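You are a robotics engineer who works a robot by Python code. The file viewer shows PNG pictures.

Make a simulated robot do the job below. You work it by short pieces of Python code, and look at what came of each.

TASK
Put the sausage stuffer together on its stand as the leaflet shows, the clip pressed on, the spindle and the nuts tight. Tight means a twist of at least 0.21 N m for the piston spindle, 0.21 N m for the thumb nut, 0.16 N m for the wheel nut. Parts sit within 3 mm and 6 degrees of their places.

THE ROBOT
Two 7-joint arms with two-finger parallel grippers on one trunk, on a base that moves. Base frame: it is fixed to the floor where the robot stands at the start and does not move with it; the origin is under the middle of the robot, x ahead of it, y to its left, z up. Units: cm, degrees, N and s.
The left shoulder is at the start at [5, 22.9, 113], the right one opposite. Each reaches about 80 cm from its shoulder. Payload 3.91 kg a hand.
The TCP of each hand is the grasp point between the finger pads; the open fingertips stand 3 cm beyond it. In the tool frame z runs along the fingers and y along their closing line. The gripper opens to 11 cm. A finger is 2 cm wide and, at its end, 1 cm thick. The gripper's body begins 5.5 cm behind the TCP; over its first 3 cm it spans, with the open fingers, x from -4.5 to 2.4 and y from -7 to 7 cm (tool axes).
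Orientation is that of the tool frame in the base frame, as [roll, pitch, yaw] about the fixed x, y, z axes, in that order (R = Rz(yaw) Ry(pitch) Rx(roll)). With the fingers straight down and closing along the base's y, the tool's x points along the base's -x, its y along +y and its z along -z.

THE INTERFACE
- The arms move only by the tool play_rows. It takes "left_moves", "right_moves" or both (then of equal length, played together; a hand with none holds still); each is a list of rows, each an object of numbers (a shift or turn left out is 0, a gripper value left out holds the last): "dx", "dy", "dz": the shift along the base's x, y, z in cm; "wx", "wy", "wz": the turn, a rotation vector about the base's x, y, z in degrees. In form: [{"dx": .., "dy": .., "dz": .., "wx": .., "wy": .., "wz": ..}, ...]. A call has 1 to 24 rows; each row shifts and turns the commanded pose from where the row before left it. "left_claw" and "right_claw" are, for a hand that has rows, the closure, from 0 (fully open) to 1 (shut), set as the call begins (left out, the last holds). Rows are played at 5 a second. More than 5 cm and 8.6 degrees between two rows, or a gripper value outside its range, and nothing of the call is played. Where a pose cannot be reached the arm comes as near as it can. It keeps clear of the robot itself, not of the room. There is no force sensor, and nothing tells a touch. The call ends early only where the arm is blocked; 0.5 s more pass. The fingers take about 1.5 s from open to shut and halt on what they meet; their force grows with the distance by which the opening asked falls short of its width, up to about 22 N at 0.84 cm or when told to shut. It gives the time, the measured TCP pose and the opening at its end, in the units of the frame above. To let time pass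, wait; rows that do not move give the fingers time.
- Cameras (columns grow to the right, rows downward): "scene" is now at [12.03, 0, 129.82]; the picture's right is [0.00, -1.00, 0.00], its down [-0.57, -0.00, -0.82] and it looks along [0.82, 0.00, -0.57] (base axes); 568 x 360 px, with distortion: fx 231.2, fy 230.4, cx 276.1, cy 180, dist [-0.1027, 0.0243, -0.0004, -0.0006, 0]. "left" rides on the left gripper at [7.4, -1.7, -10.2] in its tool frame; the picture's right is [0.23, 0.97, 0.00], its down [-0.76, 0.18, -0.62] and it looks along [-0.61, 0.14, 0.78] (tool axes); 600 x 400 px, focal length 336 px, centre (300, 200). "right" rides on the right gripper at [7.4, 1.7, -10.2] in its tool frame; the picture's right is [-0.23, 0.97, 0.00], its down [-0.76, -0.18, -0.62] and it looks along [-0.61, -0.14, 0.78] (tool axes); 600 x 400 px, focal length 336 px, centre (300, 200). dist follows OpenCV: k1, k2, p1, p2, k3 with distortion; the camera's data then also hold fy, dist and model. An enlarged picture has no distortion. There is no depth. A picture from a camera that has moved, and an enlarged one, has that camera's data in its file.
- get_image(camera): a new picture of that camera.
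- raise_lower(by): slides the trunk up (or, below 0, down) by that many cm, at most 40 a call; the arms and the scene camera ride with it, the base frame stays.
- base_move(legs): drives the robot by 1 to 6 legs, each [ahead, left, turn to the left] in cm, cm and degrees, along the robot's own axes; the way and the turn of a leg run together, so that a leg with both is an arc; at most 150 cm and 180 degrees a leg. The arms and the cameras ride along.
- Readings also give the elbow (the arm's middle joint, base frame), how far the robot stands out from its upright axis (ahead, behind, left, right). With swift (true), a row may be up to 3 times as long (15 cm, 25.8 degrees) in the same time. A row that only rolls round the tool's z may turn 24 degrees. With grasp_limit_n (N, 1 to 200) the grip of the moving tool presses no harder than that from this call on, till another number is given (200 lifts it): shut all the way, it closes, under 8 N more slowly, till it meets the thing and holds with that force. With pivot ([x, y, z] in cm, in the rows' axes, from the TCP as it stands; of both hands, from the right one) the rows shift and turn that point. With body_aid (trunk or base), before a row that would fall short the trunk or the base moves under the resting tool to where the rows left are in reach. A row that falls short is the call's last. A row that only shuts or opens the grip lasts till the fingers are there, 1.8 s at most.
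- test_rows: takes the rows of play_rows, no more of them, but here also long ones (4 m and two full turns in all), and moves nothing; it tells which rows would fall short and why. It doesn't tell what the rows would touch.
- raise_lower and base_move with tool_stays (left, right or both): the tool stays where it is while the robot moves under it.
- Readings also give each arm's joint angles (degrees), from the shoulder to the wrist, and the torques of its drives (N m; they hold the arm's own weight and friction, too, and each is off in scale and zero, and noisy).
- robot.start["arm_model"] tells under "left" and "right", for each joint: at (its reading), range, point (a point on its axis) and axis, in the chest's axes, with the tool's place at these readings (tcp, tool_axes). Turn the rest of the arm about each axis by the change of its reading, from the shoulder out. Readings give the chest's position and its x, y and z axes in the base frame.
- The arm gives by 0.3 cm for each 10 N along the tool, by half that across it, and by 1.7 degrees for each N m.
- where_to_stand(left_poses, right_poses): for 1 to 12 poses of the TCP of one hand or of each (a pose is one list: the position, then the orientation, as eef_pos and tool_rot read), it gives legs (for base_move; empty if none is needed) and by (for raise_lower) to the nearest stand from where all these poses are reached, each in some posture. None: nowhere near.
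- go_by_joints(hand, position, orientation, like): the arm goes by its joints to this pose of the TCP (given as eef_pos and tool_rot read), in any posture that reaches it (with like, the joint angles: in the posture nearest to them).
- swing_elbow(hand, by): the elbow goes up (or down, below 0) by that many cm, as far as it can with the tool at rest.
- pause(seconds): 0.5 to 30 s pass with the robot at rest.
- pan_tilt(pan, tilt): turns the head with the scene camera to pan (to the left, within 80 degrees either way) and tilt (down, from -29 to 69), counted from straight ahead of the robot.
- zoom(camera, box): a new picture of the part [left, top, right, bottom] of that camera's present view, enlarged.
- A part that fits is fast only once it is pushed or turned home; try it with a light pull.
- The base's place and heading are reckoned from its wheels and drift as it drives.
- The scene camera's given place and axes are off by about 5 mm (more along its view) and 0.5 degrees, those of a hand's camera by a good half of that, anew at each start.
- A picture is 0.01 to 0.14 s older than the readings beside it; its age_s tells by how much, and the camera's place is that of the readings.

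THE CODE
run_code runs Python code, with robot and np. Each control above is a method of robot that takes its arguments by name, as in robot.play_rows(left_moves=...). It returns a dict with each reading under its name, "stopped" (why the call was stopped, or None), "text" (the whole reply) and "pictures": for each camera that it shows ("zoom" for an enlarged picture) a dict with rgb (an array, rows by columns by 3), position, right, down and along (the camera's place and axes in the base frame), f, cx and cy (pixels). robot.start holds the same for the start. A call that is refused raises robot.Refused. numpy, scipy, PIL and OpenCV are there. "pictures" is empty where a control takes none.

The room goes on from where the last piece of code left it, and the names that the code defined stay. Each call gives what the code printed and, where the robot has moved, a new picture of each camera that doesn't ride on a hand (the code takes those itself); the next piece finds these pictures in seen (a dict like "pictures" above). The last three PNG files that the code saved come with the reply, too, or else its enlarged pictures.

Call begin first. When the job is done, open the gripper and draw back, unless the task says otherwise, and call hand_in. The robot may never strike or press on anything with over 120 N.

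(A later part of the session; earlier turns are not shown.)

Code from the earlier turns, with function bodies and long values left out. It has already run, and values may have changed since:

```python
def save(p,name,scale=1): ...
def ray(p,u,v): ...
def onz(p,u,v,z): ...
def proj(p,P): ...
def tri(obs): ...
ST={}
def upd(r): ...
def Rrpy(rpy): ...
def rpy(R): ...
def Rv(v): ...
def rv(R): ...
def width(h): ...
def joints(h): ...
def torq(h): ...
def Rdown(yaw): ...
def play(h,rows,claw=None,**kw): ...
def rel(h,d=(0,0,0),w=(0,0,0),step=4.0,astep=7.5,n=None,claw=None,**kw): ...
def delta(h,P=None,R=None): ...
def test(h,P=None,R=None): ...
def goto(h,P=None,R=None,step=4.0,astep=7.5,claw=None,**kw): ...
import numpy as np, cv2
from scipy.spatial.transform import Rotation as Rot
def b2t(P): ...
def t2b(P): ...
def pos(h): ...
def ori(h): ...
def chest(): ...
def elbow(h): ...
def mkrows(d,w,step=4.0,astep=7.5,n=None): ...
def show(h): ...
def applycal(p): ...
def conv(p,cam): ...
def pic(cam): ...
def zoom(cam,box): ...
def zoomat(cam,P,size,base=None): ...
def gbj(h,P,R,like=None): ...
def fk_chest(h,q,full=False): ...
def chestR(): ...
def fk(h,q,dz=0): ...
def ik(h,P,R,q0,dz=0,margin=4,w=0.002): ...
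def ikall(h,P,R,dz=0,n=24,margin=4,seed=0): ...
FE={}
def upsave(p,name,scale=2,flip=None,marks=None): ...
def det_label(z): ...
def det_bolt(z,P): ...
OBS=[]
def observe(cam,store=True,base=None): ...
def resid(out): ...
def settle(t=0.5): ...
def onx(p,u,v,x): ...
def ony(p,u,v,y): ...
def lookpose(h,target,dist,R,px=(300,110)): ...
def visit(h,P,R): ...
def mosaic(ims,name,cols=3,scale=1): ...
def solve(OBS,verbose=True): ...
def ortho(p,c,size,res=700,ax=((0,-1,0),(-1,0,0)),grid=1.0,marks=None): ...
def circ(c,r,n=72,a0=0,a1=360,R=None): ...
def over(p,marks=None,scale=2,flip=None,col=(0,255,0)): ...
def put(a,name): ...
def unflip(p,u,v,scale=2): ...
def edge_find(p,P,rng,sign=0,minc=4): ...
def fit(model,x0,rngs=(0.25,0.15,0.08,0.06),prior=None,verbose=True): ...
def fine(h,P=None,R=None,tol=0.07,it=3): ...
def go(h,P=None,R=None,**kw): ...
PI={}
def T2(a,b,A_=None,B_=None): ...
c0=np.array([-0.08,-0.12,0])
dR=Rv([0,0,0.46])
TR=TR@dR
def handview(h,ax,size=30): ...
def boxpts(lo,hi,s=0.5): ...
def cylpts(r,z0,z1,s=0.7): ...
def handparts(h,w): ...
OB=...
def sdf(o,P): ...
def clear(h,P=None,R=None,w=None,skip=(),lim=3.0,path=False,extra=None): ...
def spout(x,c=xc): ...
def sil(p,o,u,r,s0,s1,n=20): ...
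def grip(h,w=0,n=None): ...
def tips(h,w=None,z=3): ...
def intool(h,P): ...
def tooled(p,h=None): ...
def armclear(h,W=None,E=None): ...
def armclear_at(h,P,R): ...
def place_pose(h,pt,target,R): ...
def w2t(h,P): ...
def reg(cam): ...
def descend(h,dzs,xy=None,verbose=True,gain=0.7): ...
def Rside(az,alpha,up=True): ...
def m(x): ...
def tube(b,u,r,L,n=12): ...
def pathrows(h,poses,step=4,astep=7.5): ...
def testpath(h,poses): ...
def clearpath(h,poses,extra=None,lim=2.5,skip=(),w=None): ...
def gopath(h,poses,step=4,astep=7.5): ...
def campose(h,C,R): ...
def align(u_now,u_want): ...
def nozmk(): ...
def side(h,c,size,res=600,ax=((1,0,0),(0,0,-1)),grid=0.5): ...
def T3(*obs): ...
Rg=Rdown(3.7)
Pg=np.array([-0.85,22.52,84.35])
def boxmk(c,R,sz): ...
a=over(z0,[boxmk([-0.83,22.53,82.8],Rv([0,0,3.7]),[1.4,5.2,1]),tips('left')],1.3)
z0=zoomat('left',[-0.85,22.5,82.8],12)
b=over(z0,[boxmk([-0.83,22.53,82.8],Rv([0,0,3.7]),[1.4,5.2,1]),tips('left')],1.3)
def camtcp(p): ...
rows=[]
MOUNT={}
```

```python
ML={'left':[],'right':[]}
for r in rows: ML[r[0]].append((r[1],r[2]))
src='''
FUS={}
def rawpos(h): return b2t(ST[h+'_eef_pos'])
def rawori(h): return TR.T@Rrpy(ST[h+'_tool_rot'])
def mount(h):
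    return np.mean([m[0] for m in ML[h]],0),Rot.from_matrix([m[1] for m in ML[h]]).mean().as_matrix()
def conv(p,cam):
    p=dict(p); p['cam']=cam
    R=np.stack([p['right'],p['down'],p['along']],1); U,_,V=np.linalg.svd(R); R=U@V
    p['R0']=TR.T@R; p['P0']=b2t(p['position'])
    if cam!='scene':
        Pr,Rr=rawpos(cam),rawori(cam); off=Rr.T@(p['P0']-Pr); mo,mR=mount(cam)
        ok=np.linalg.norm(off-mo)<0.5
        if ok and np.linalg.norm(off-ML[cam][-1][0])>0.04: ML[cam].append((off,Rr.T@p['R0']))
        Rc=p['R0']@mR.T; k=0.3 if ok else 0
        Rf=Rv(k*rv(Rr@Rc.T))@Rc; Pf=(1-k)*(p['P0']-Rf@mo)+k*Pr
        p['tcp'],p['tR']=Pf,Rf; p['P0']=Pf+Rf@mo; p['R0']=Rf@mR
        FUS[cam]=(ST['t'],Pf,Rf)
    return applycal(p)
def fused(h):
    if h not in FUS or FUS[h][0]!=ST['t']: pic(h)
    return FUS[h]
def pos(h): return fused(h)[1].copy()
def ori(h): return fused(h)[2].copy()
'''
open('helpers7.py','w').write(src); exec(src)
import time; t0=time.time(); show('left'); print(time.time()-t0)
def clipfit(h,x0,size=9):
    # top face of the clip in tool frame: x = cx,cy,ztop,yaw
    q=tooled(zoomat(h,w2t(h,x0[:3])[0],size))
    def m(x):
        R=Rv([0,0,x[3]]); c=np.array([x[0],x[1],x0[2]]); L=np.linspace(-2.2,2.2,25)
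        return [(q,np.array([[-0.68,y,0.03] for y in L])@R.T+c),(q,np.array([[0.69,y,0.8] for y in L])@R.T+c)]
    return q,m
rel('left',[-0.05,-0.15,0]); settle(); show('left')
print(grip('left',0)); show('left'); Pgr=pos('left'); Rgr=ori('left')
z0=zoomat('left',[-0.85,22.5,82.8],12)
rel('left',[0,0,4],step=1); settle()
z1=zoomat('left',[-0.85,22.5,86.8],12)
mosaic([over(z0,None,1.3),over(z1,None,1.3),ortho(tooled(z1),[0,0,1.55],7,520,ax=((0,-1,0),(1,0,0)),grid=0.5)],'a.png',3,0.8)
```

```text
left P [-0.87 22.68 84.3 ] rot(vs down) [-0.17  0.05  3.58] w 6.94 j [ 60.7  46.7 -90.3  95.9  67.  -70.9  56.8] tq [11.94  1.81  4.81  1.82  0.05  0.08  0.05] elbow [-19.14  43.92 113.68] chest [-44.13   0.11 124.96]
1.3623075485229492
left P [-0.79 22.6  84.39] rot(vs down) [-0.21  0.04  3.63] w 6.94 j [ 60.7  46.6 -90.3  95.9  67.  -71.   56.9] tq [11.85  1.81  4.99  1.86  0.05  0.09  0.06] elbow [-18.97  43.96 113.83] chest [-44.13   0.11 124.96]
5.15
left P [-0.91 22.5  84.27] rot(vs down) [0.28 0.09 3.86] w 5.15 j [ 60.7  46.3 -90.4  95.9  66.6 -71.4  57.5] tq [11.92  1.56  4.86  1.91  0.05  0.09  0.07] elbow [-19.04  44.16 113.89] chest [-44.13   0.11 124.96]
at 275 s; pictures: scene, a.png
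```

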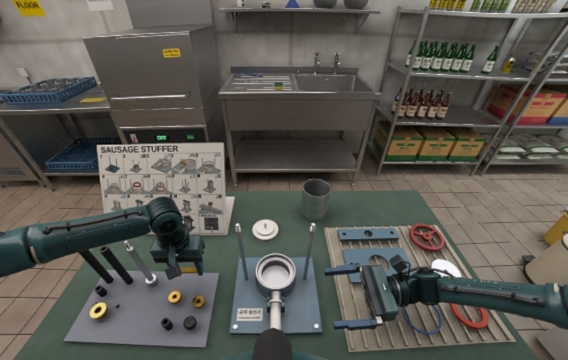

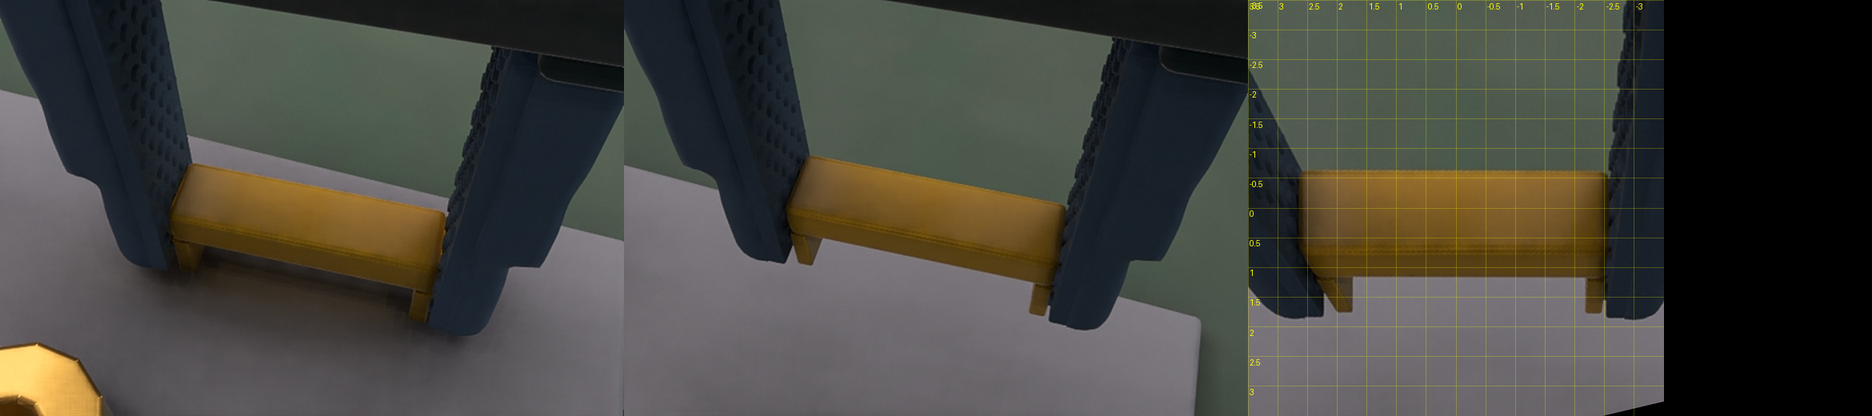

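```python
Rp=Rdown(0); cl=np.array([0.06,0.03,1.5])
poses=[([-8,20,91],Rp),([-8.8,12,91],Rp),([-8.72,0,91],Rp)]
print(clearpath('left',poses)); gopath('left',poses)
Pp=place_pose('left',cl,[-8.75,0,87.4],Rp); go('left',Pp,Rp,step=0.8); fine('left',Pp,Rp,it=1); show('left'); print(armclear('left'))
def front(h,c,size,res=600): return side(h,c,size,res,ax=((0,-1,0),(0,0,-1)))
mosaic([side('right',[-8.5,-2.3,86],7,700),front('left',[-9.35,0,85.5],7,700)],'a.png',2)
```

```text
{}
left P [-8.83  0.   89.04] rot(vs down) [ 0.12 -0.01  0.14] w 5.15 j [ 62.2  16.4 -91.5 101.7  61.8 -86.6  86.8] tq [11.98 -1.78  4.91  2.39  0.04  0.07  0.06] elbow [-12.05  29.85 111.01] chest [-44.21   0.17 124.96]
{}
at 280 s; pictures: scene, a.png
```

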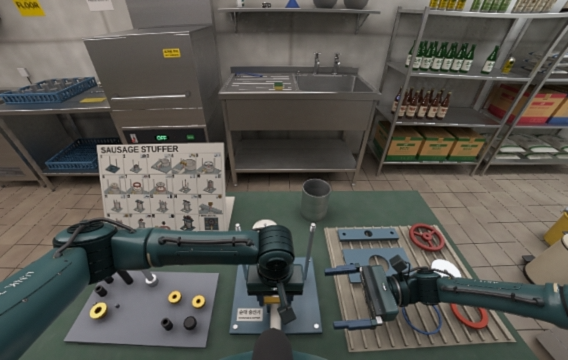

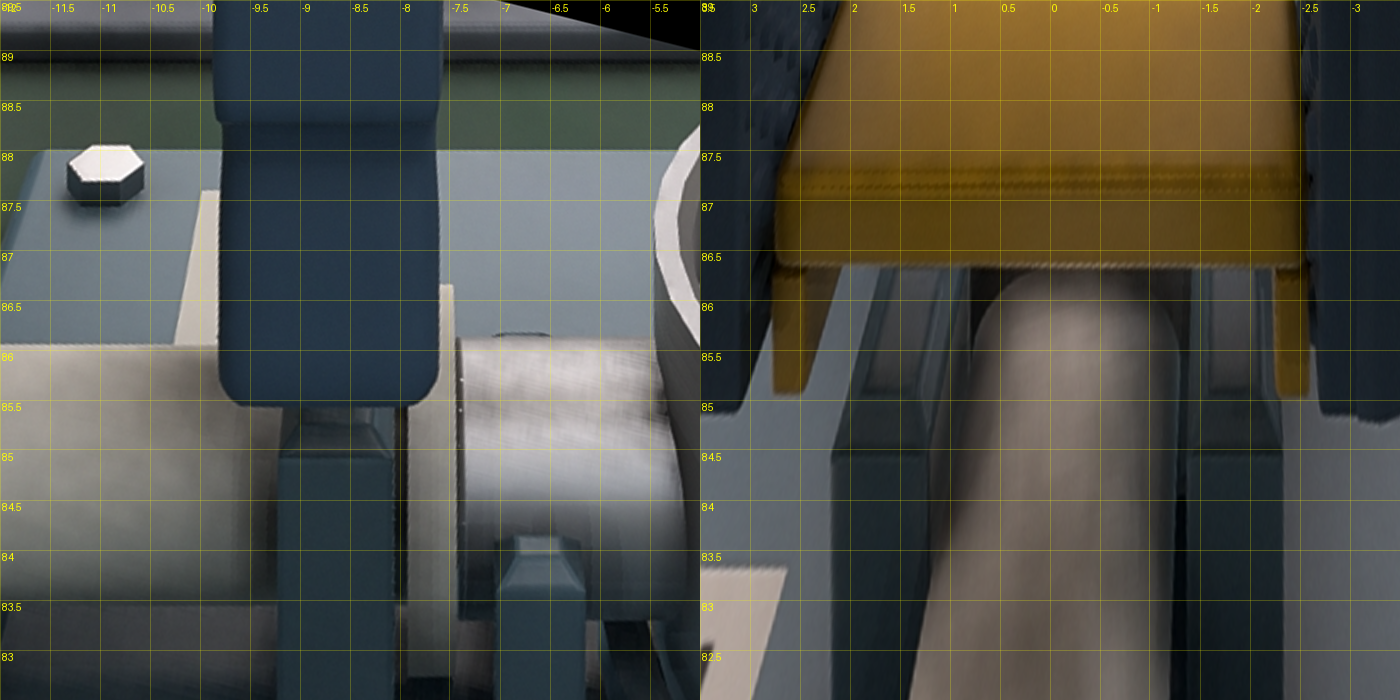

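```python
rel('left',[0.02,-0.12,-0.4]); settle(); show('left')
a=front('left',[-9.45,0,85],7,700)
descend('left',[0.35,0.3])
mosaic([a,front('left',[-9.45,0,85],7,700)],'a.png',2)
```

```text
left P [-8.64 -0.15 88.69] rot(vs down) [ 0.21 -0.06  0.05] w 5.15 j [ 61.8  16.  -91.7 100.8  61.5 -86.2  86.5] tq [11.89 -1.35  4.96  2.58  0.06  0.05  0.06] elbow [-12.15  29.41 110.52] chest [-44.21   0.17 124.96]
cmd 0.35 got 0.43 [-8.68 -0.12 88.26] [ 0.2  -0.1   0.04] w 5.15 tq [12.21 -2.13  4.98  2.59  0.04  0.11  0.05]
cmd 0.30 got 0.27 [-8.64 -0.15 87.99] [ 0.17 -0.06  0.04] w 5.15 tq [12.22 -1.86  5.    2.5   0.03  0.1   0.04]
at 283 s; pictures: scene, a.png
```

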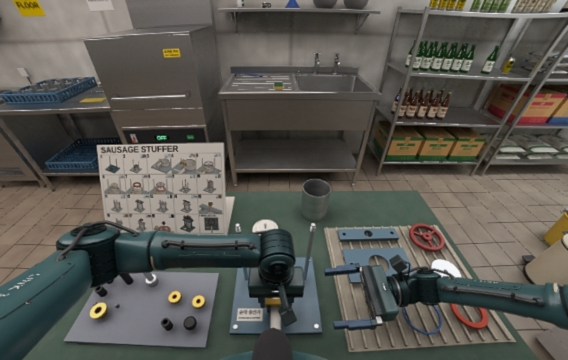

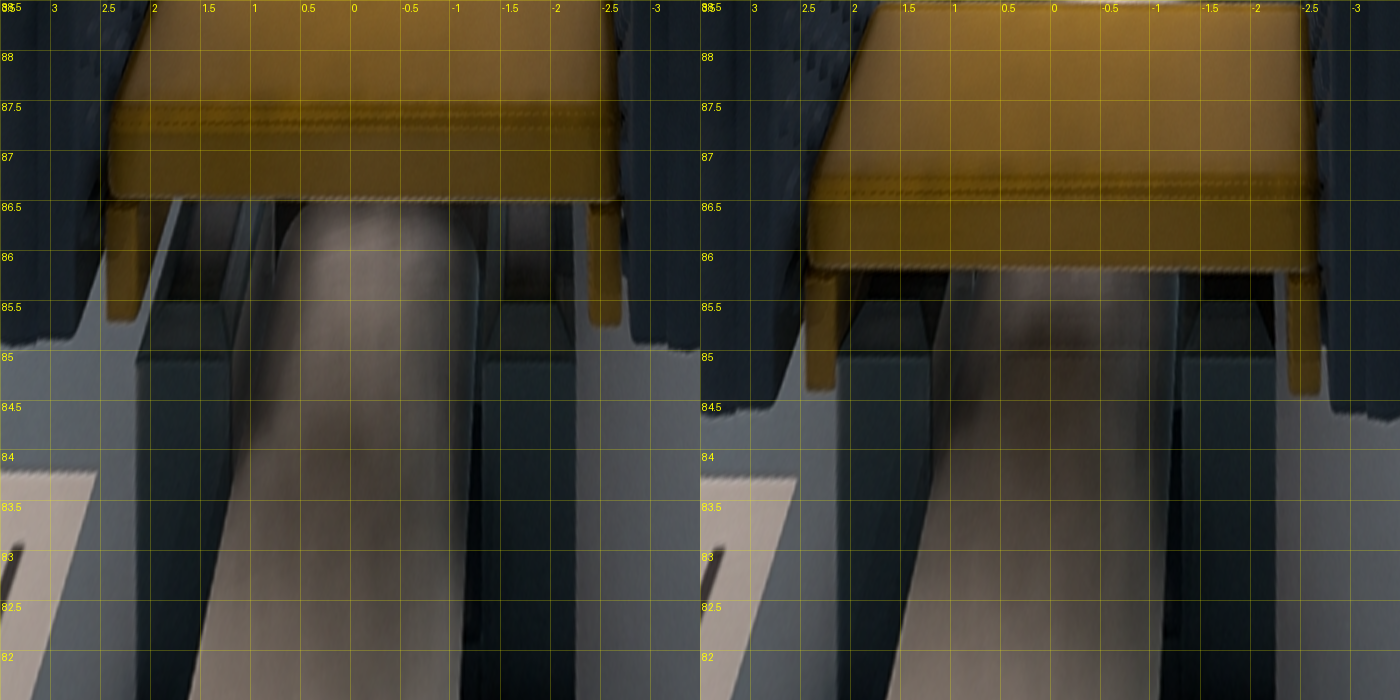

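```python
rel('left',[-0.13,0.03,0]); settle(); show('left')
a=side('right',[-8.5,-2.3,85],7,600)
descend('left',[0.25,0.2,0.2,0.2])
mosaic([a,side('right',[-8.5,-2.3,85],7,600),front('left',[-9.45,0,85],7,600)],'a.png',3)
```

```text
left P [-8.84 -0.15 87.97] rot(vs down) [ 0.25 -0.05  0.13] w 5.15 j [ 61.1  15.9 -92.2 100.4  60.7 -85.6  86.5] tq [11.98 -1.99  4.94  2.54  0.05  0.11  0.05] elbow [-12.5   29.69 110.16] chest [-44.21   0.17 124.96]
cmd 0.25 got 0.31 [-8.87 -0.13 87.66] [ 0.14 -0.03  0.06] w 5.15 tq [12.1  -2.06  4.85  2.56  0.06  0.08  0.05]
cmd 0.20 got 0.18 [-8.76 -0.15 87.48] [ 0.23 -0.1   0.07] w 5.15 tq [12.02 -1.91  4.94  2.71  0.07  0.11  0.06]
cmd 0.20 got 0.08 [-8.81 -0.1  87.4 ] [ 0.32 -0.08  0.13] w 5.15 tq [11.14 -2.13  4.36  2.21 -0.09  0.53  0.04]
cmd 0.20 got 0.01 [-8.81 -0.1  87.39] [ 0.36 -0.11  0.16] w 5.15 tq [ 9.48 -2.63  3.3   1.52 -0.17  1.08  0.04]
at 288 s; pictures: scene, a.png
```

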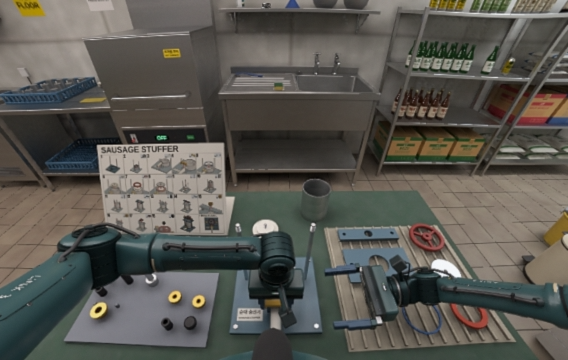

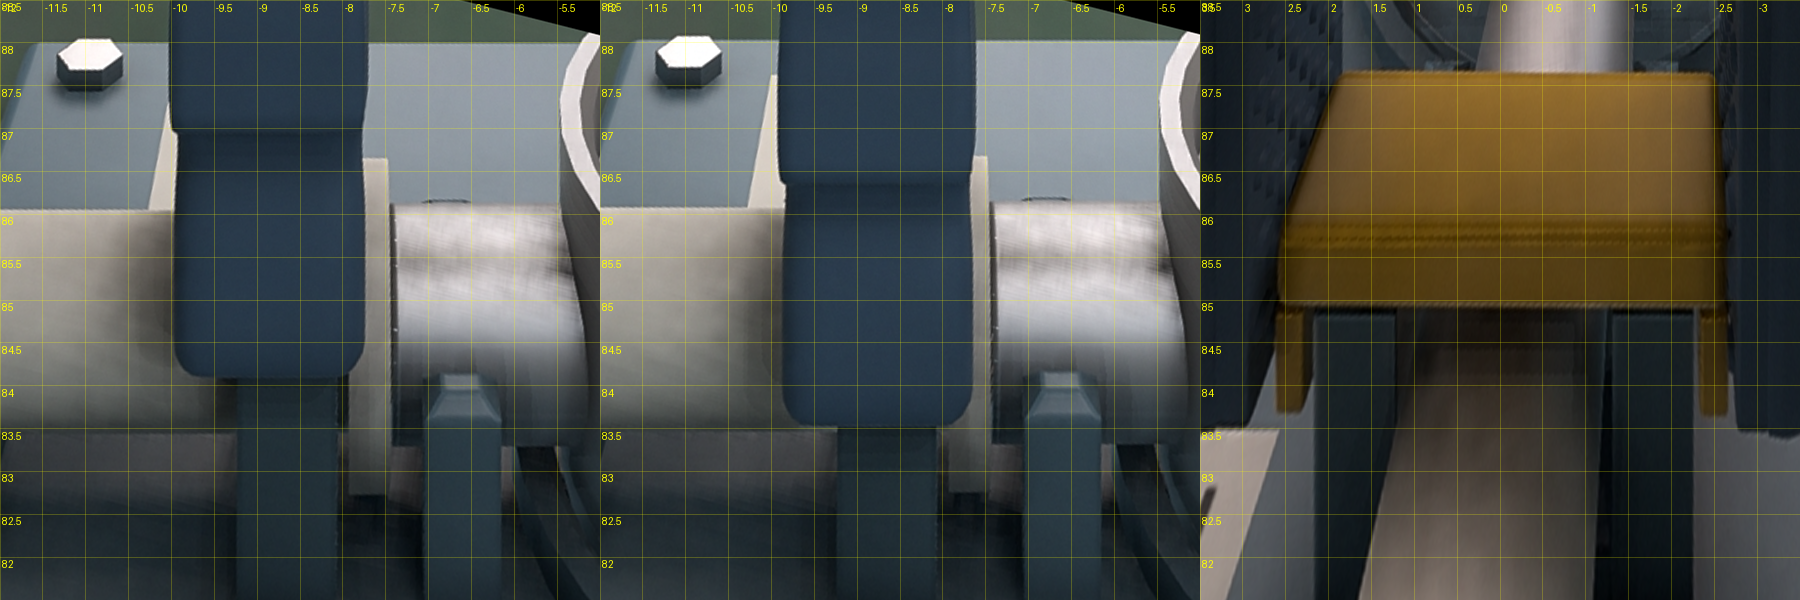

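```python
src='''
def force(h,t0,t=None,at=(0,0,2.0)):
    """force (N) and moment (N m) that the hand exerts, from the change of joint torques"""
    t=torq(h) if t is None else t
    P,R,pts,ax=fk(h,joints(h)); P=P+R@np.array(at,float)
    J=np.hstack([np.cross(ax,(P-pts)/100),ax]); sig=np.array([.3,.4,.15,.15,.04,.04,.02])
    A=np.vstack([J/sig[:,None],np.diag([.01,.01,.01,4,4,2])]); b=np.r_[(t-t0)/sig,np.zeros(6)]
    return np.linalg.lstsq(A,b,rcond=None)[0]
def tqavg(h,n=3):
    T=[torq(h)]
    for i in range(n-1): settle(); T.append(torq(h))
    return np.mean(T,0)
def push(h,dzs,t0,fmax=None,d=(0,0,-1)):
    for dz in dzs:
        p0=pos(h); r=rel(h,np.array(d,float)*dz,step=0.3); settle(); F=force(h,t0)
        print('cmd %.2f got %.2f'%(dz,(pos(h)-p0)@np.array(d)),pos(h),'w',width(h),'F',F[:3].round(1),'M',F[3:].round(2))
        if r.get('stopped') or (fmax and np.linalg.norm(F[:3])>fmax): break
'''
open('helpers8.py','w').write(src); exec(src)
t0=np.array([12.05,-1.95,4.92,2.6,0.06,0.1,0.05]); print(force('left',t0))
push('left',[0.2,0.2,0.2,0.2],t0,fmax=30)
mosaic([front('left',[-9.45,0,85],7,600)],'a.png',1)
```

```text
[  1.28  -4.52 -10.07  -0.    -0.03  -0.01]
cmd 0.20 got -0.00 [-8.82 -0.1  87.39] w 5.15 F [  1.3  -5.3 -14.8] M [-0.03 -0.17  0.02]
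cmd 0.20 got 0.01 [-8.82 -0.1  87.39] w 5.15 F [  2.3  -6.9 -19.6] M [ 0.13 -0.21  0.04]
cmd 0.20 got 0.12 [-8.75 -0.09 87.26] w 5.13 F [  3.8  -7.  -21.5] M [-0.11 -0.14 -0.  ]
cmd 0.20 got 0.11 [-8.74 -0.12 87.15] w 5.14 F [  2.2  -4.7 -21.9] M [-0.12 -0.19  0.02]
at 292 s; pictures: scene, a.png
```

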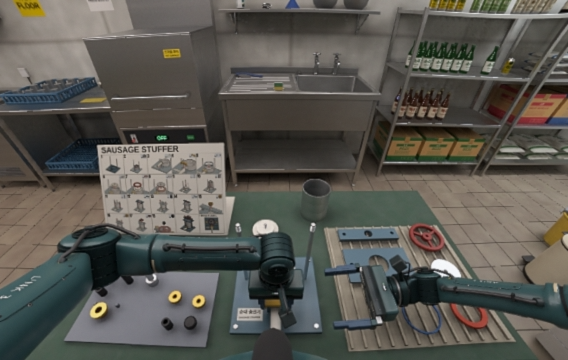

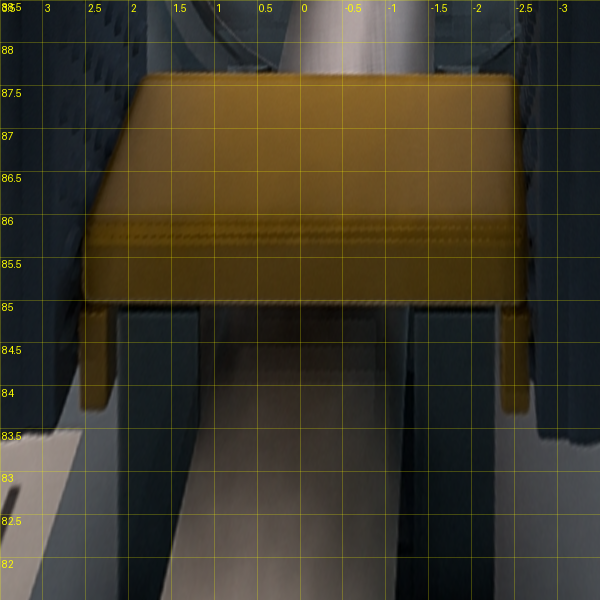

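```python
push('left',[0.5,0.35,0.15,0.15],t0,d=(0,0,1))
mosaic([front('left',[-9.45,0,85],7,600)],'a.png',1)
```

```text
cmd 0.50 got -0.00 [-8.74 -0.12 87.15] w 5.14 F [ -0.1  -2.8 -11.4] M [ 0.15 -0.03  0.01]
cmd 0.35 got 0.05 [-8.75 -0.08 87.2 ] w 5.14 F [-2.1 -2.7 -0.4] M [ 0.13 -0.03  0.04]
cmd 0.15 got -0.00 [-8.75 -0.08 87.19] w 5.14 F [-2.3 -2.2  1.5] M [ 0.06 -0.    0.04]
cmd 0.15 got -0.00 [-8.75 -0.08 87.19] w 5.14 F [-2.2 -1.6  3.8] M [0.06 0.04 0.03]
at 296 s; pictures: scene, a.png
```

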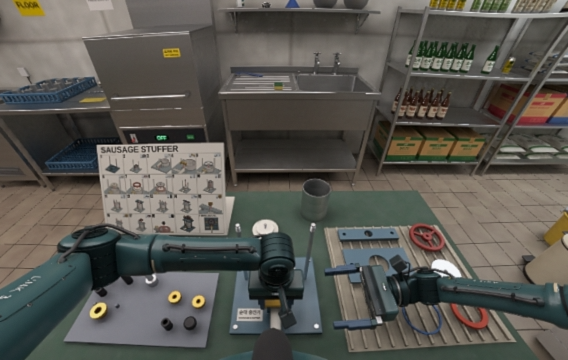

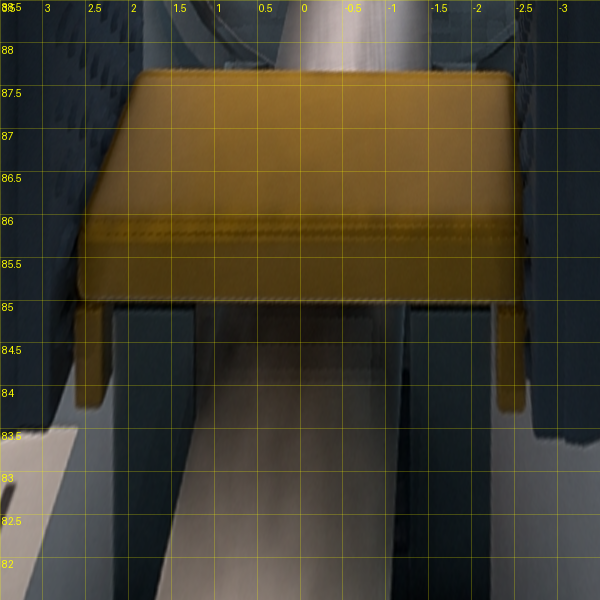

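```python
push('left',[0.15],t0,d=(0,0,1))
push('left',[0.45],t0)
```

```text
cmd 0.15 got 0.45 [-8.83 -0.11 87.64] w 5.14 F [ 0.9 -1.9 -0.1] M [ 0.09  0.02 -0.01]
cmd 0.45 got 0.58 [-8.78 -0.08 87.06] w 5.14 F [-0.5 -0.4 -0.8] M [-0.11 -0.06  0.01]
at 298 s; pictures: scene
```

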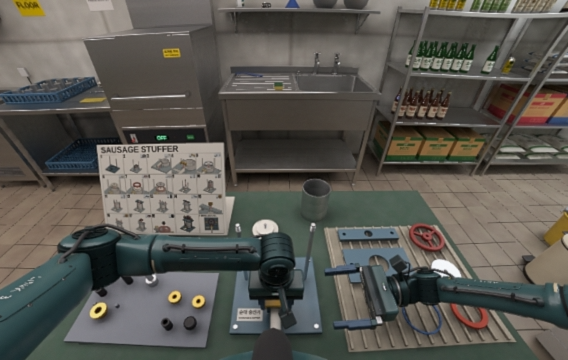

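```python
a=front('left',[-9.45,0,85],7,600)
push('left',[0.15,0.15,0.15,0.15,0.15],t0,fmax=19)
b=front('left',[-9.45,0,85],7,600)
push('left',[0.5],t0,d=(0,0,1))
grip('left',7); rel('left',[0,0,3.5],step=1); settle()
mosaic([a,b,side('right',[-8.5,-2.6,85],7,600)],'a.png',3)
```

```text
cmd 0.15 got 0.02 [-8.79 -0.08 87.05] w 5.14 F [-0.4 -1.4 -4.9] M [ 0.04 -0.05 -0.01]
cmd 0.15 got 0.01 [-8.79 -0.09 87.04] w 5.14 F [ 0.1 -2.6 -9.7] M [ 0.03 -0.06 -0.  ]
cmd 0.15 got -0.04 [-8.76 -0.06 87.08] w 5.14 F [  0.5  -3.3 -14.1] M [-0.03 -0.07 -0.01]
cmd 0.15 got 0.01 [-8.75 -0.06 87.07] w 5.14 F [  0.7  -4.  -16.3] M [-0.02 -0.08 -0.02]
cmd 0.15 got -0.08 [-8.72 -0.21 87.16] w 5.14 F [ -0.4  -6.1 -18.7] M [-0.02 -0.1  -0.  ]
cmd 0.50 got 0.02 [-8.73 -0.2  87.17] w 5.14 F [-1.  -4.5 -9.9] M [ 0.12 -0.04  0.01]
at 307 s; pictures: scene, a.png
```

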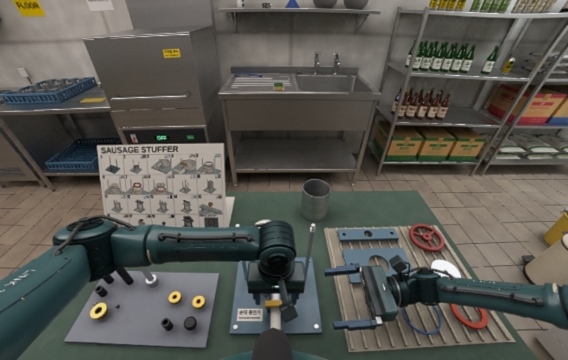

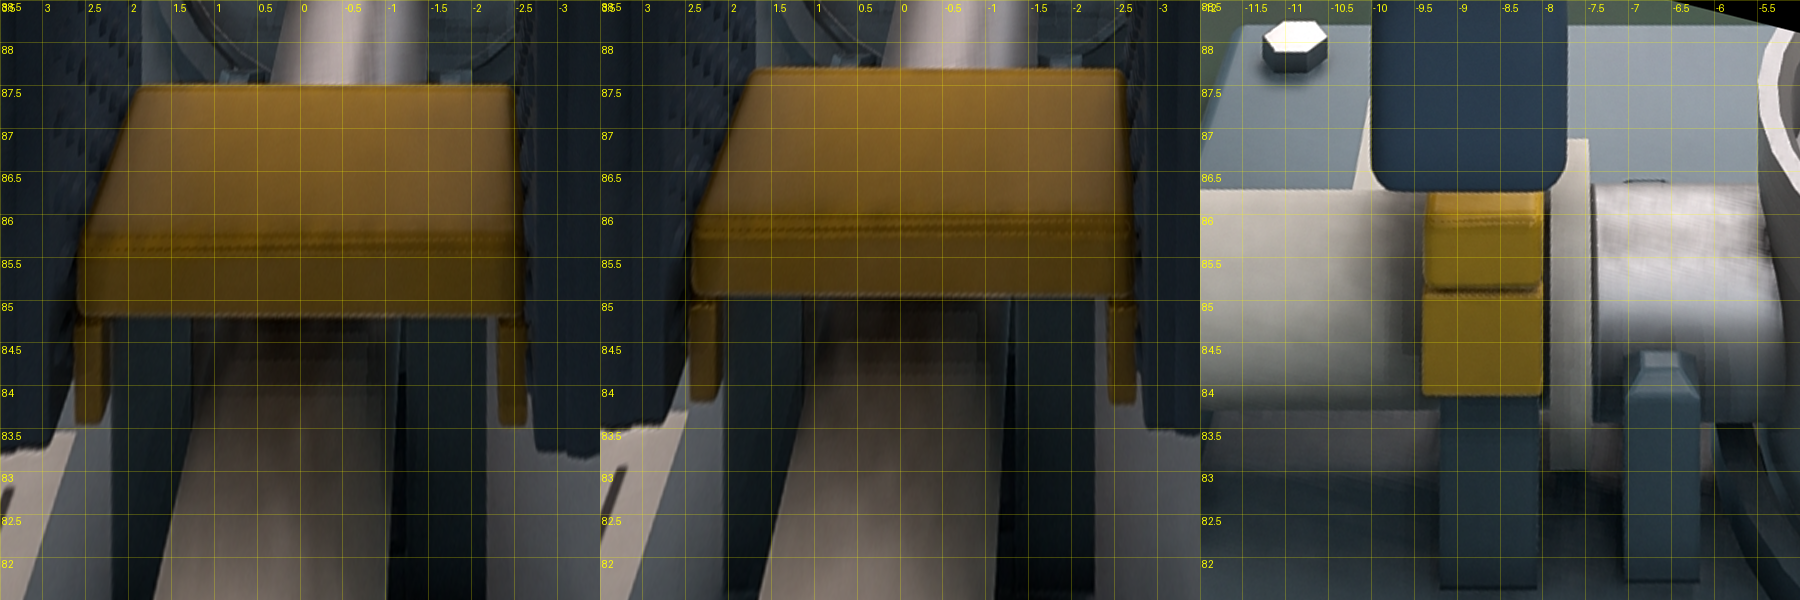

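```python
grip('left',0)
go('left',[-8.76,-0.05,89.4],Rdown(0),step=0.6); t0=tqavg('left')
push('left',[0.4,0.3,0.3,0.3,0.25,0.2,0.2],t0,fmax=29)
a=side('right',[-8.5,-2.6,85],7,600)
rel('left',[0,0,5],step=0.7); settle()
grip('left',7)
mosaic([a,side('right',[-8.5,-2.6,85],7,600),front('left',[-9.45,0,85],7,600)],'a.png',3)
OB['clip']=('box',[-9.45,-2.62,83.7],[-8.0,2.62,85.9])
```

```text
cmd 0.40 got 0.40 [-8.83 -0.05 89.01] w 0.02 F [-0.4  1.   0.3] M [-0.2  -0.07  0.02]
cmd 0.30 got 0.14 [-8.8  -0.01 88.87] w 0.02 F [-1.1 -2.1 -5.6] M [ 0.04 -0.12  0.02]
cmd 0.30 got 0.00 [-8.79 -0.02 88.87] w 0.02 F [  1.6  -4.3 -12.4] M [ 0.01 -0.03 -0.02]
cmd 0.30 got -0.01 [-8.77 -0.16 88.88] w 0.02 F [  1.3  -2.7 -15.9] M [-0.16 -0.14  0.02]
cmd 0.25 got 0.00 [-8.77 -0.17 88.87] w 0.02 F [  2.1  -4.5 -22.9] M [-0.05 -0.14  0.03]
cmd 0.20 got -0.00 [-8.78 -0.17 88.87] w 0.02 F [  2.6  -5.5 -27.5] M [-0.08 -0.17  0.02]
cmd 0.20 got 0.01 [-8.79 -0.17 88.87] w 0.02 F [  2.9  -6.5 -32. ] M [-0.08 -0.2   0.01]
at 322 s; pictures: scene, a.png
```

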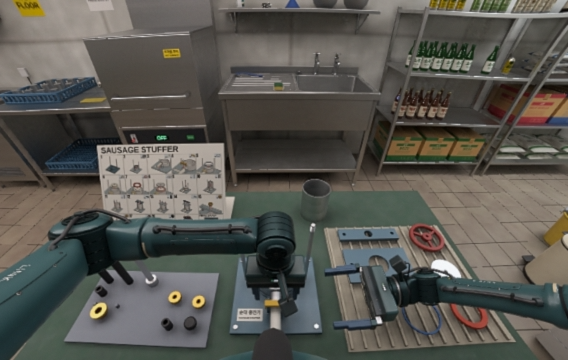

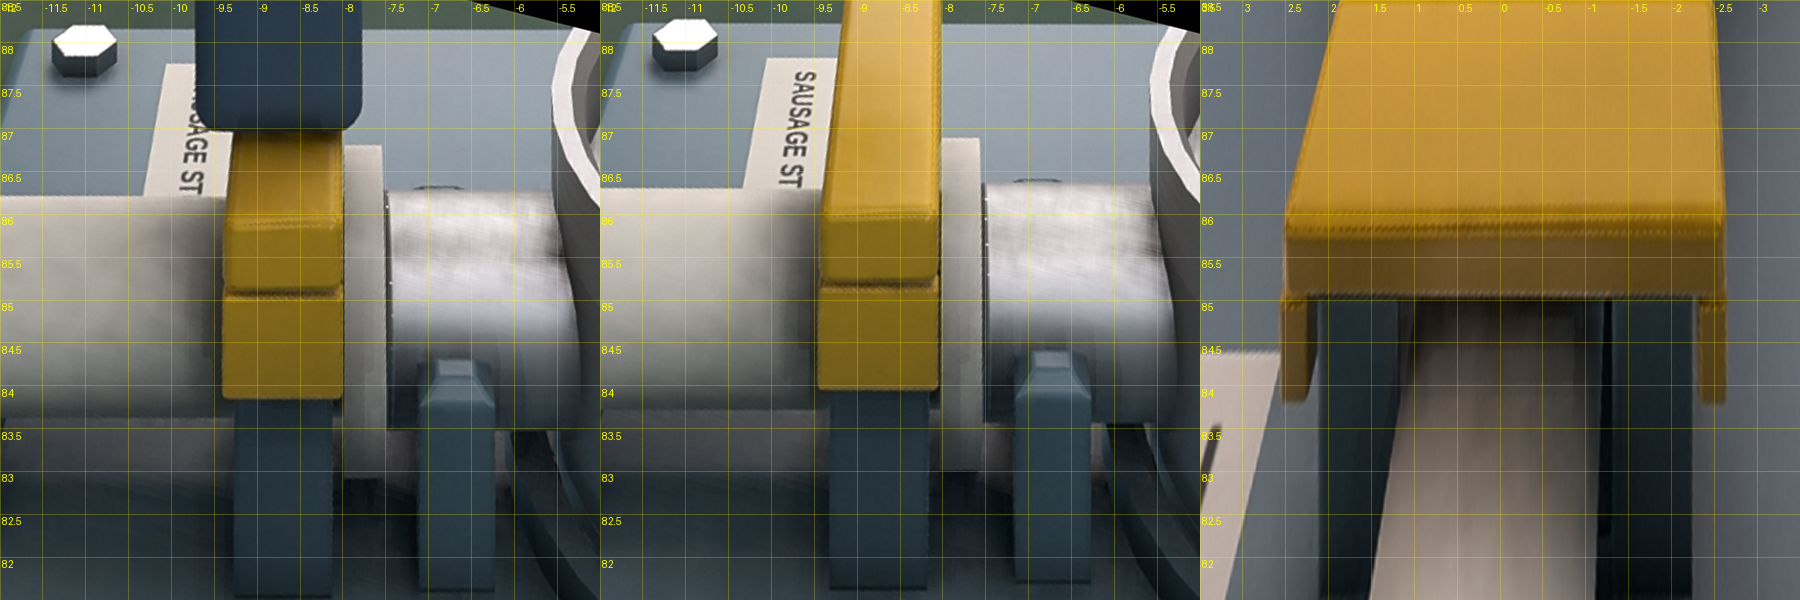

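```python
go('left',[-12,6,100]); print(test('left',[-8,27,120],Rdown(0)))
go('left',[-8,27,120],Rdown(0)); show('left')
poses=[([-10,-24,100],None),([-10,-33,110],Rdown(0))]; print(clearpath('right',poses)); gopath('right',poses); show('right')
upd(robot.raise_lower(by=-12)); upd(robot.pan_tilt(pan=-20,tilt=42)); settle(); show('right'); show('left')
PI['r_mat1']=pic('right'); put(over(PI['r_mat1']),'a.png')
put(ortho(PI['r_mat1'],[-8,-38,81.4],26,1000),'b.png')
```

```text
every row is in reach
left P [ -8.24  27.3  119.71] rot(vs down) [-0.06  0.16  0.2 ] w 7.04 j [  99.1   65.   -72.4  119.8  107.1 -110.2   58.8] tq [ 9.39 -1.58  4.62 -1.32  0.06  0.08  0.07] elbow [-24.71  50.22 127.89] chest [-44.09  -0.05 125.  ]
{}
right P [ -9.74 -33.05 110.03] rot(vs down) [ 0.09 -0.15 -0.12] w 10.99 j [  90.5   80.3  -83.3  125.9  -85.8   95.5 -134.3] tq [ 7.75  0.46  6.35 -2.17 -0.15  0.02 -0.06] elbow [-32.17 -52.94 125.89] chest [-44.33   0.14 125.6 ]
right P [ -9.78 -33.02  97.94] rot(vs down) [ 0.12 -0.15 -0.07] w 10.99 j [  90.2   80.2  -83.1  126.   -85.9   95.5 -134.2] tq [ 7.74  0.94  6.18 -1.93 -0.2   0.04 -0.09] elbow [-32.09 -53.07 114.02] chest [-44.22   0.1  113.68]
left P [ -8.33  27.38 107.79] rot(vs down) [0.01 0.13 0.27] w 7.04 j [  98.3   65.4  -72.8  120.4  106.3 -109.3   58.8] tq [ 9.26 -1.67  4.61 -1.16  0.04  0.09  0.04] elbow [-24.45  50.23 116.03] chest [-44.22   0.1  113.68]
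at 335 s; pictures: scene, a.png, b.png
```

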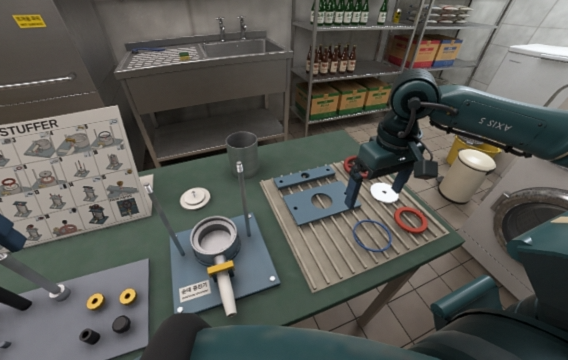

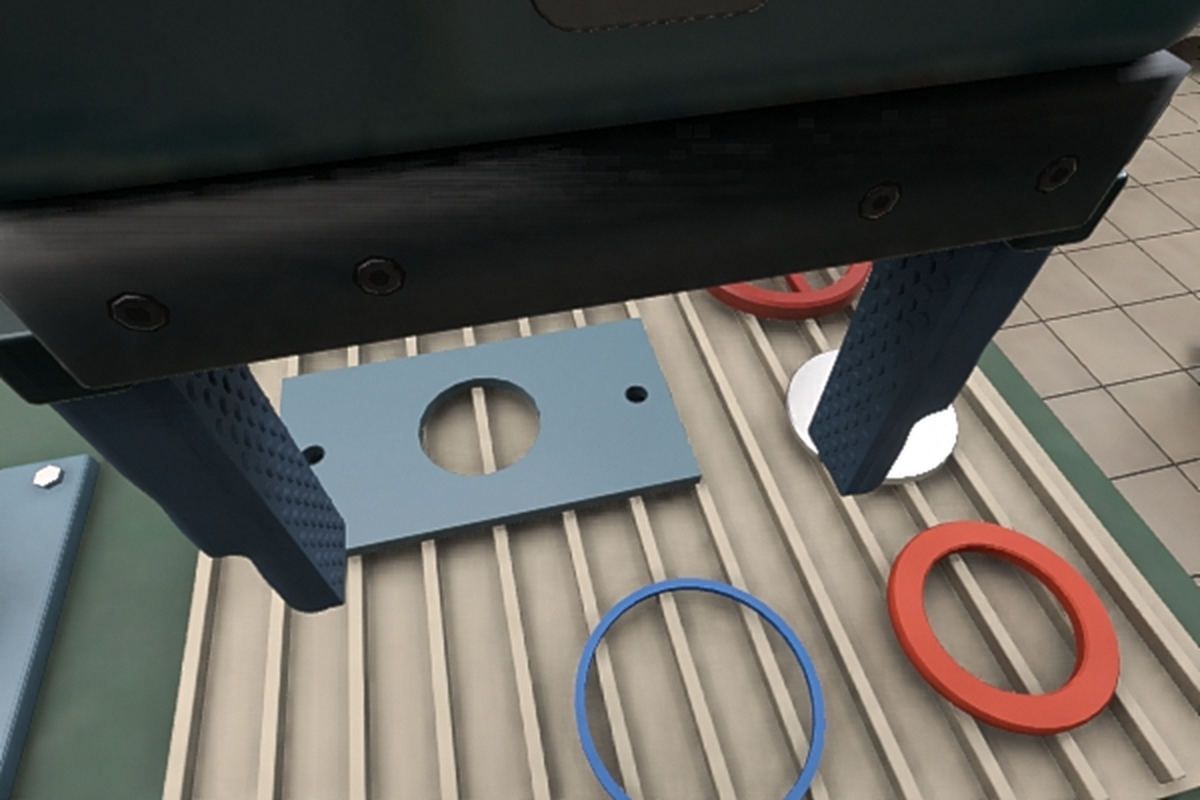

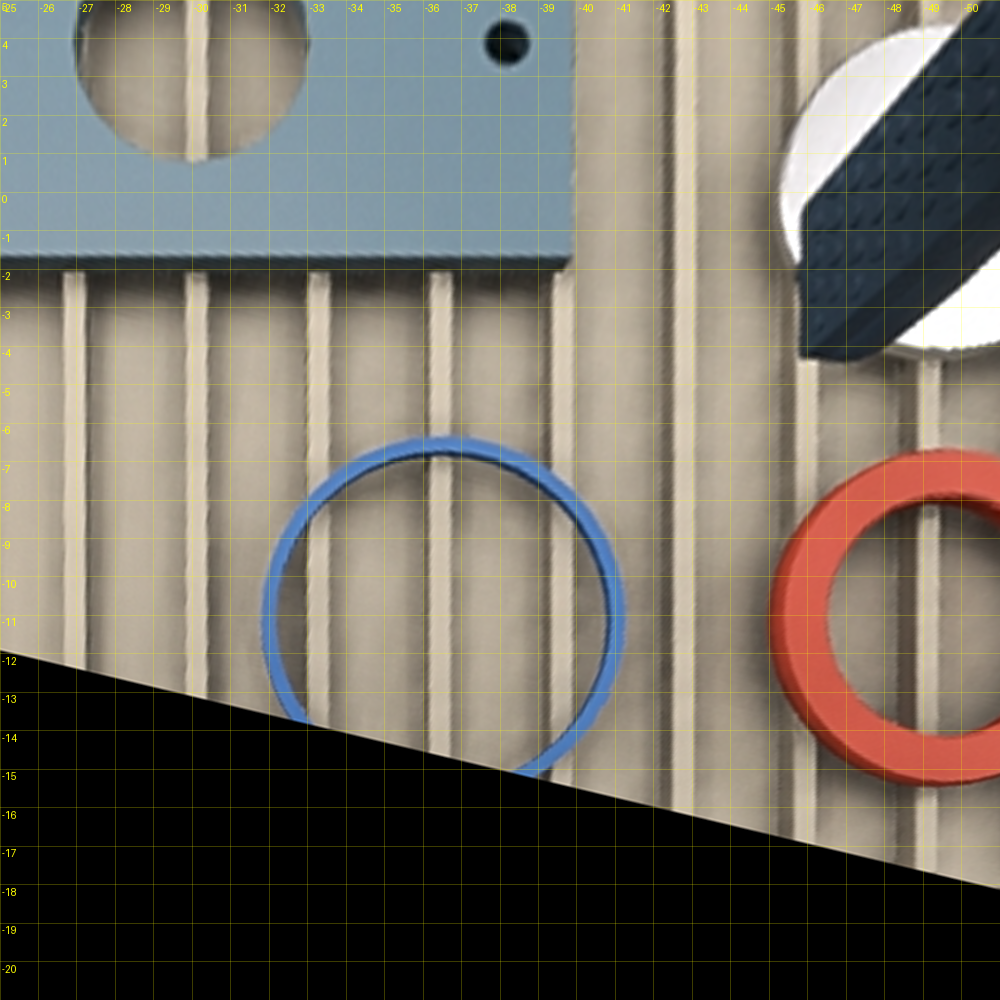

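```python
OB['mat']=('box',[-17.6,-56.5,80],[18.5,-16.5,81.2]); OB['lid']=('box',[-2.2,-39.6,81],[9,-20.3,81.9]); OB['bar']=('box',[11,-39.5,81],[17,-20,82.9]); OB['wheel']=('cyl',12,-48.5,5.2,81,83.2); OB['piston']=('cyl',17.5,3.5,4.3,80,84)
PI['s_or']=zoomat('scene',[-11,-42,81.4],30)
Rg=Rdown(0); go('right',[-11.1,-36.5,89],Rg); 
PI['r_or']=zoomat('right',[-11.1,-36.5,81.5],19)
def m(x): return [(PI['r_or'],circ(x[:3],x[3],40,-70,70)),(PI['r_or'],circ(x[:3],x[4],40,110,250)),(PI['r_mat1'],circ(x[:3],x[3],30,-70,70)),(PI['s_or'],circ(x[:3],x[3],40,-120,0)),(PI['s_or'],circ(x[:3],x[4],40,60,180))]
xo=fit(m,[-11.1,-36.5,81.5,4.7,4.3],rngs=(0.2,0.15,0.1,0.06))
mosaic([over(q,[k[1] for k in m(xo) if k[0] is q],1.5) for q in (PI['r_or'],PI['s_or'])],'a.png',2); show('right')
```

```text
fit [-11.0, -36.527, 81.335, 4.694, 4.414] n 186 med|r| mm 0.18 inl 0.58
right P [-10.77 -36.55  88.68] rot(vs down) [ 0.07 -0.19 -0.08] w 10.99 j [  78.2   85.8  -90.   124.3  -97.5   80.5 -141.1] tq [ 7.25  2.54  6.17 -0.68 -0.19  0.06 -0.07] elbow [-35.12 -53.8  112.88] chest [-44.22   0.1  113.68]
at 336 s; pictures: scene, a.png
```

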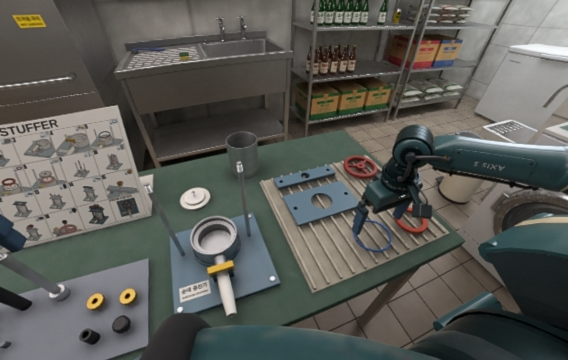

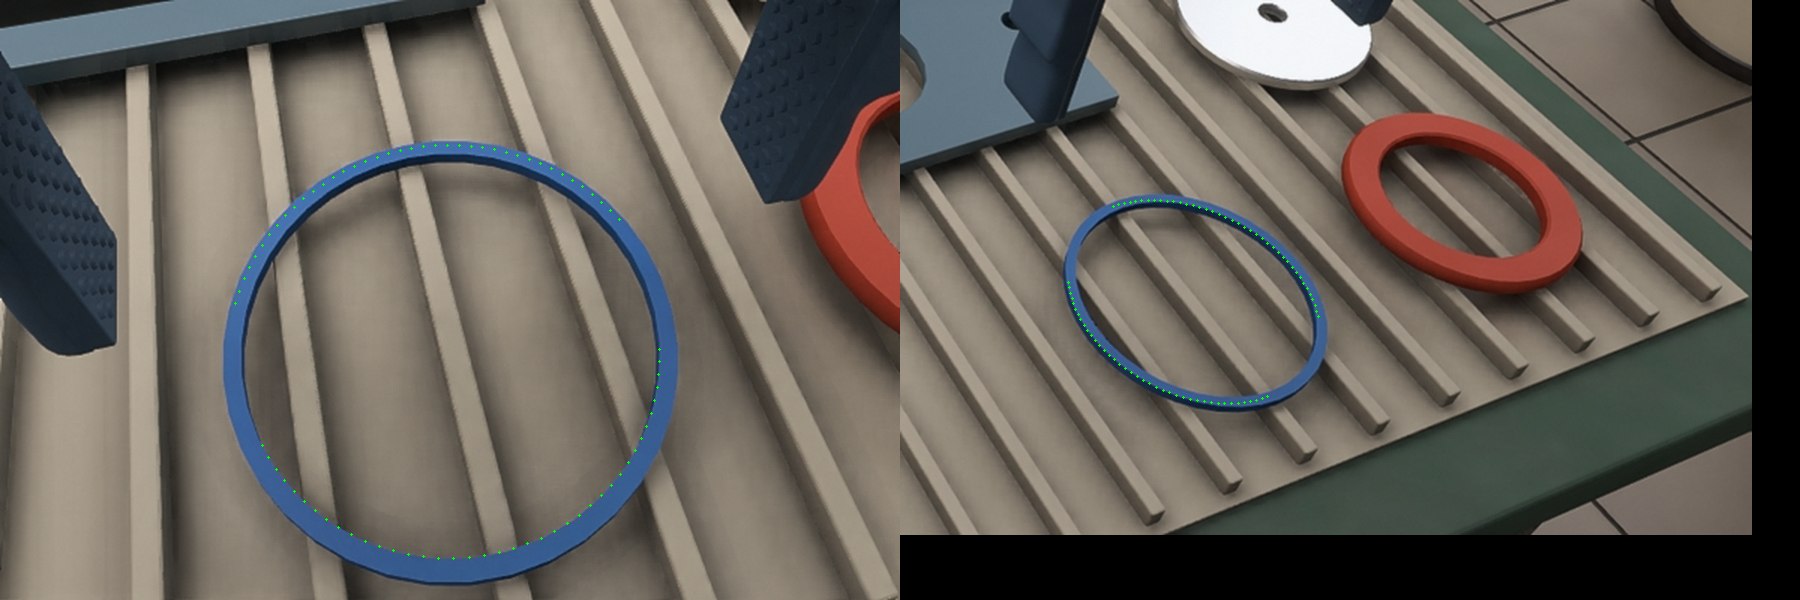

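```python
src='''
def masked(p,fn):
    q={k:v for k,v in p.items() if k!='gs'}; a=p['rgb'].astype(np.float32); s=np.clip(fn(a[...,0],a[...,1],a[...,2]),0,1)*255
    q['rgb']=np.repeat(s[...,None],3,2).astype(np.uint8); return q
BLUE=lambda r,g,b:((b-r)/(b+r+10)+0.05)/0.3
RED=lambda r,g,b:((r-g)/(r+g+10)-0.1)/0.25
def azim(p,c): d=p['position']-np.array([c[0],c[1],0]); return np.degrees(np.arctan2(d[1],d[0]))
def ringsil(p,c,za,zb,r,outer=True,span=70,n=36,az=None):
    """za: the face toward the camera, zb: the other"""
    a=azim(p,c) if az is None else az
    return [(p,circ([c[0],c[1],zb if outer else za],r,n,a-span,a+span)),(p,circ([c[0],c[1],za if outer else zb],r,n,a+180-span,a+180+span))]
def showfit(m,x,name='a.png',scale=1.4,orig=None):
    ms=m(x); ps=[]
    for k in ms:
        if not any(k[0] is q for q in ps): ps.append(k[0])
    mosaic([over(q if orig is None else orig[i],[k[1] for k in ms if k[0] is q],scale) for i,q in enumerate(ps)],name,2)
'''
open('helpers9.py','w').write(src); exec(src)
O=[PI['r_or'],PI['s_or'],PI['r_mat1']]; V=[masked(p,BLUE) for p in O]
def m(x): return sum([ringsil(p,x,x[2],x[2]-x[5],x[3])+ringsil(p,x,x[2],x[2]-x[5],x[4],False) for p in V],[])
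xo=fit(m,[-11.0,-36.5,81.5,4.72,4.35,0.3],rngs=(0.15,0.1,0.06))
xo1=fit(lambda x:ringsil(V[0],x,x[2],x[2]-xo[5],xo[3])+ringsil(V[0],x,x[2],x[2]-xo[5],xo[4],False),xo[:3],rngs=(0.1,0.06))
showfit(m,xo,orig=O,scale=1.2)
```

```text
fit [-11.211, -36.461, 81.882, 4.674, 4.259, 0.308] n 388 med|r| mm 0.17 inl 0.73
fit [-11.213, -36.473, 81.869] n 144 med|r| mm 0.09 inl 0.96
at 336 s; pictures: a.png
```

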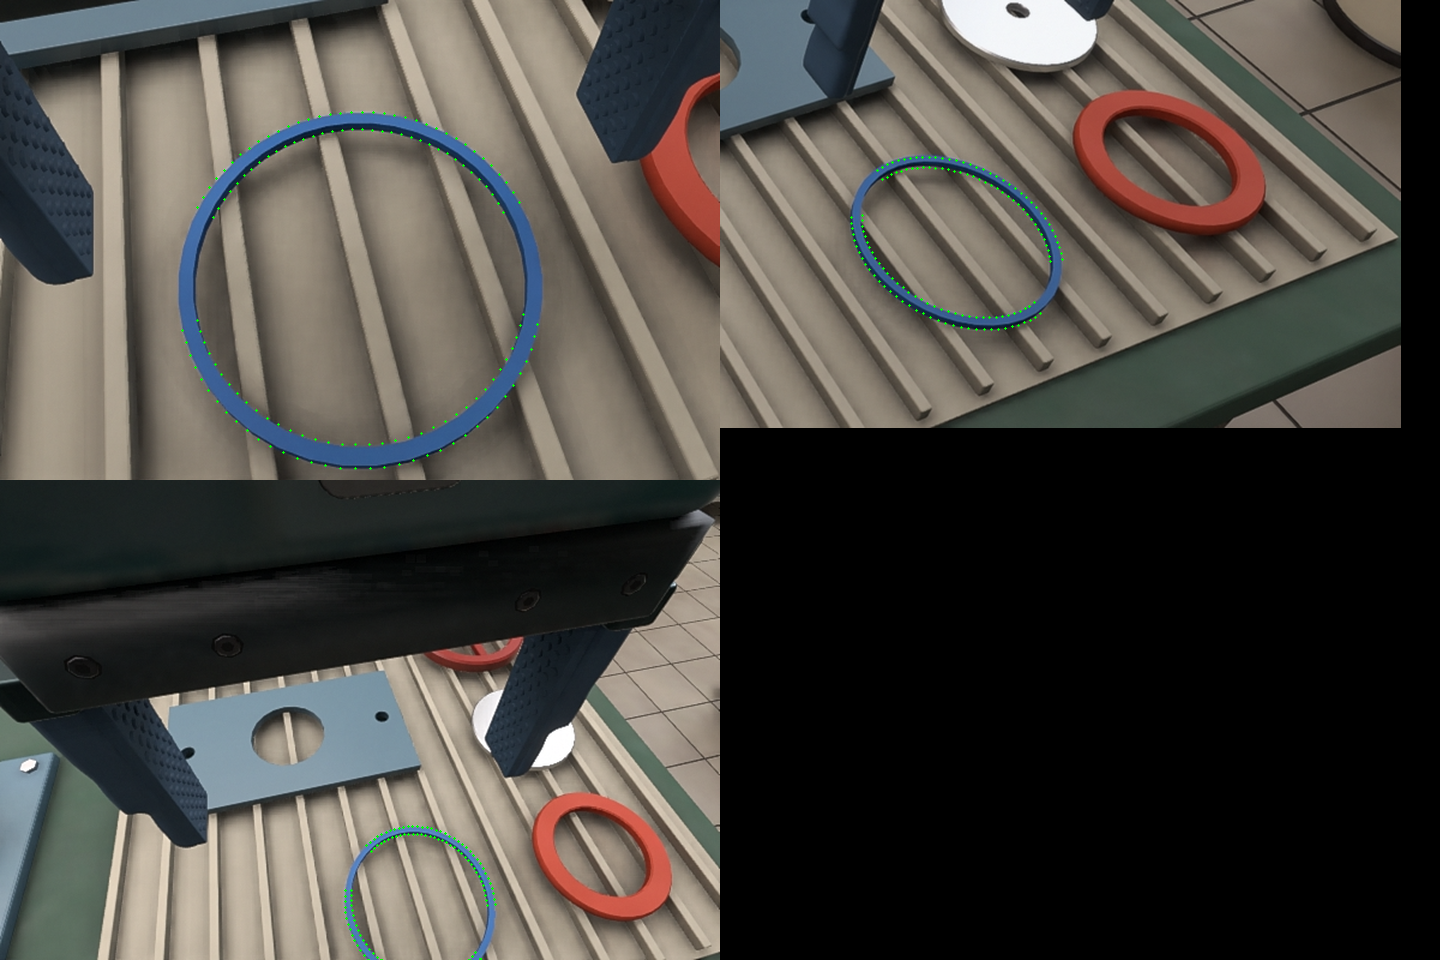

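```python
go('right',[-11.1,-36.53,85.2],Rg,step=1); fine('right',[-11.1,-36.53,85.1],Rg,it=1); t0=tqavg('right')
push('right',[0.25]*6,t0,fmax=3.5)
```

```text
cmd 0.25 got 0.25 [-11.25 -36.51  84.9 ] w 10.99 F [-0.4 -0.   0.1] M [-0.01 -0.1  -0.02]
cmd 0.25 got 0.18 [-11.38 -36.52  84.73] w 10.99 F [-0.   0.2  0.7] M [-0.04 -0.01  0.01]
cmd 0.25 got 0.31 [-11.13 -36.47  84.42] w 10.99 F [-0.4 -0.4  0.4] M [ 0.08 -0.05 -0.  ]
cmd 0.25 got 0.22 [-11.3  -36.46  84.2 ] w 10.97 F [-0.1  0.1 -2.5] M [-0.06  0.02 -0.02]
cmd 0.25 got 0.00 [-11.31 -36.46  84.2 ] w 10.97 F [ 0.8  0.3 -6.9] M [ 0.17 -0.03  0.02]
at 345 s; pictures: scene
```

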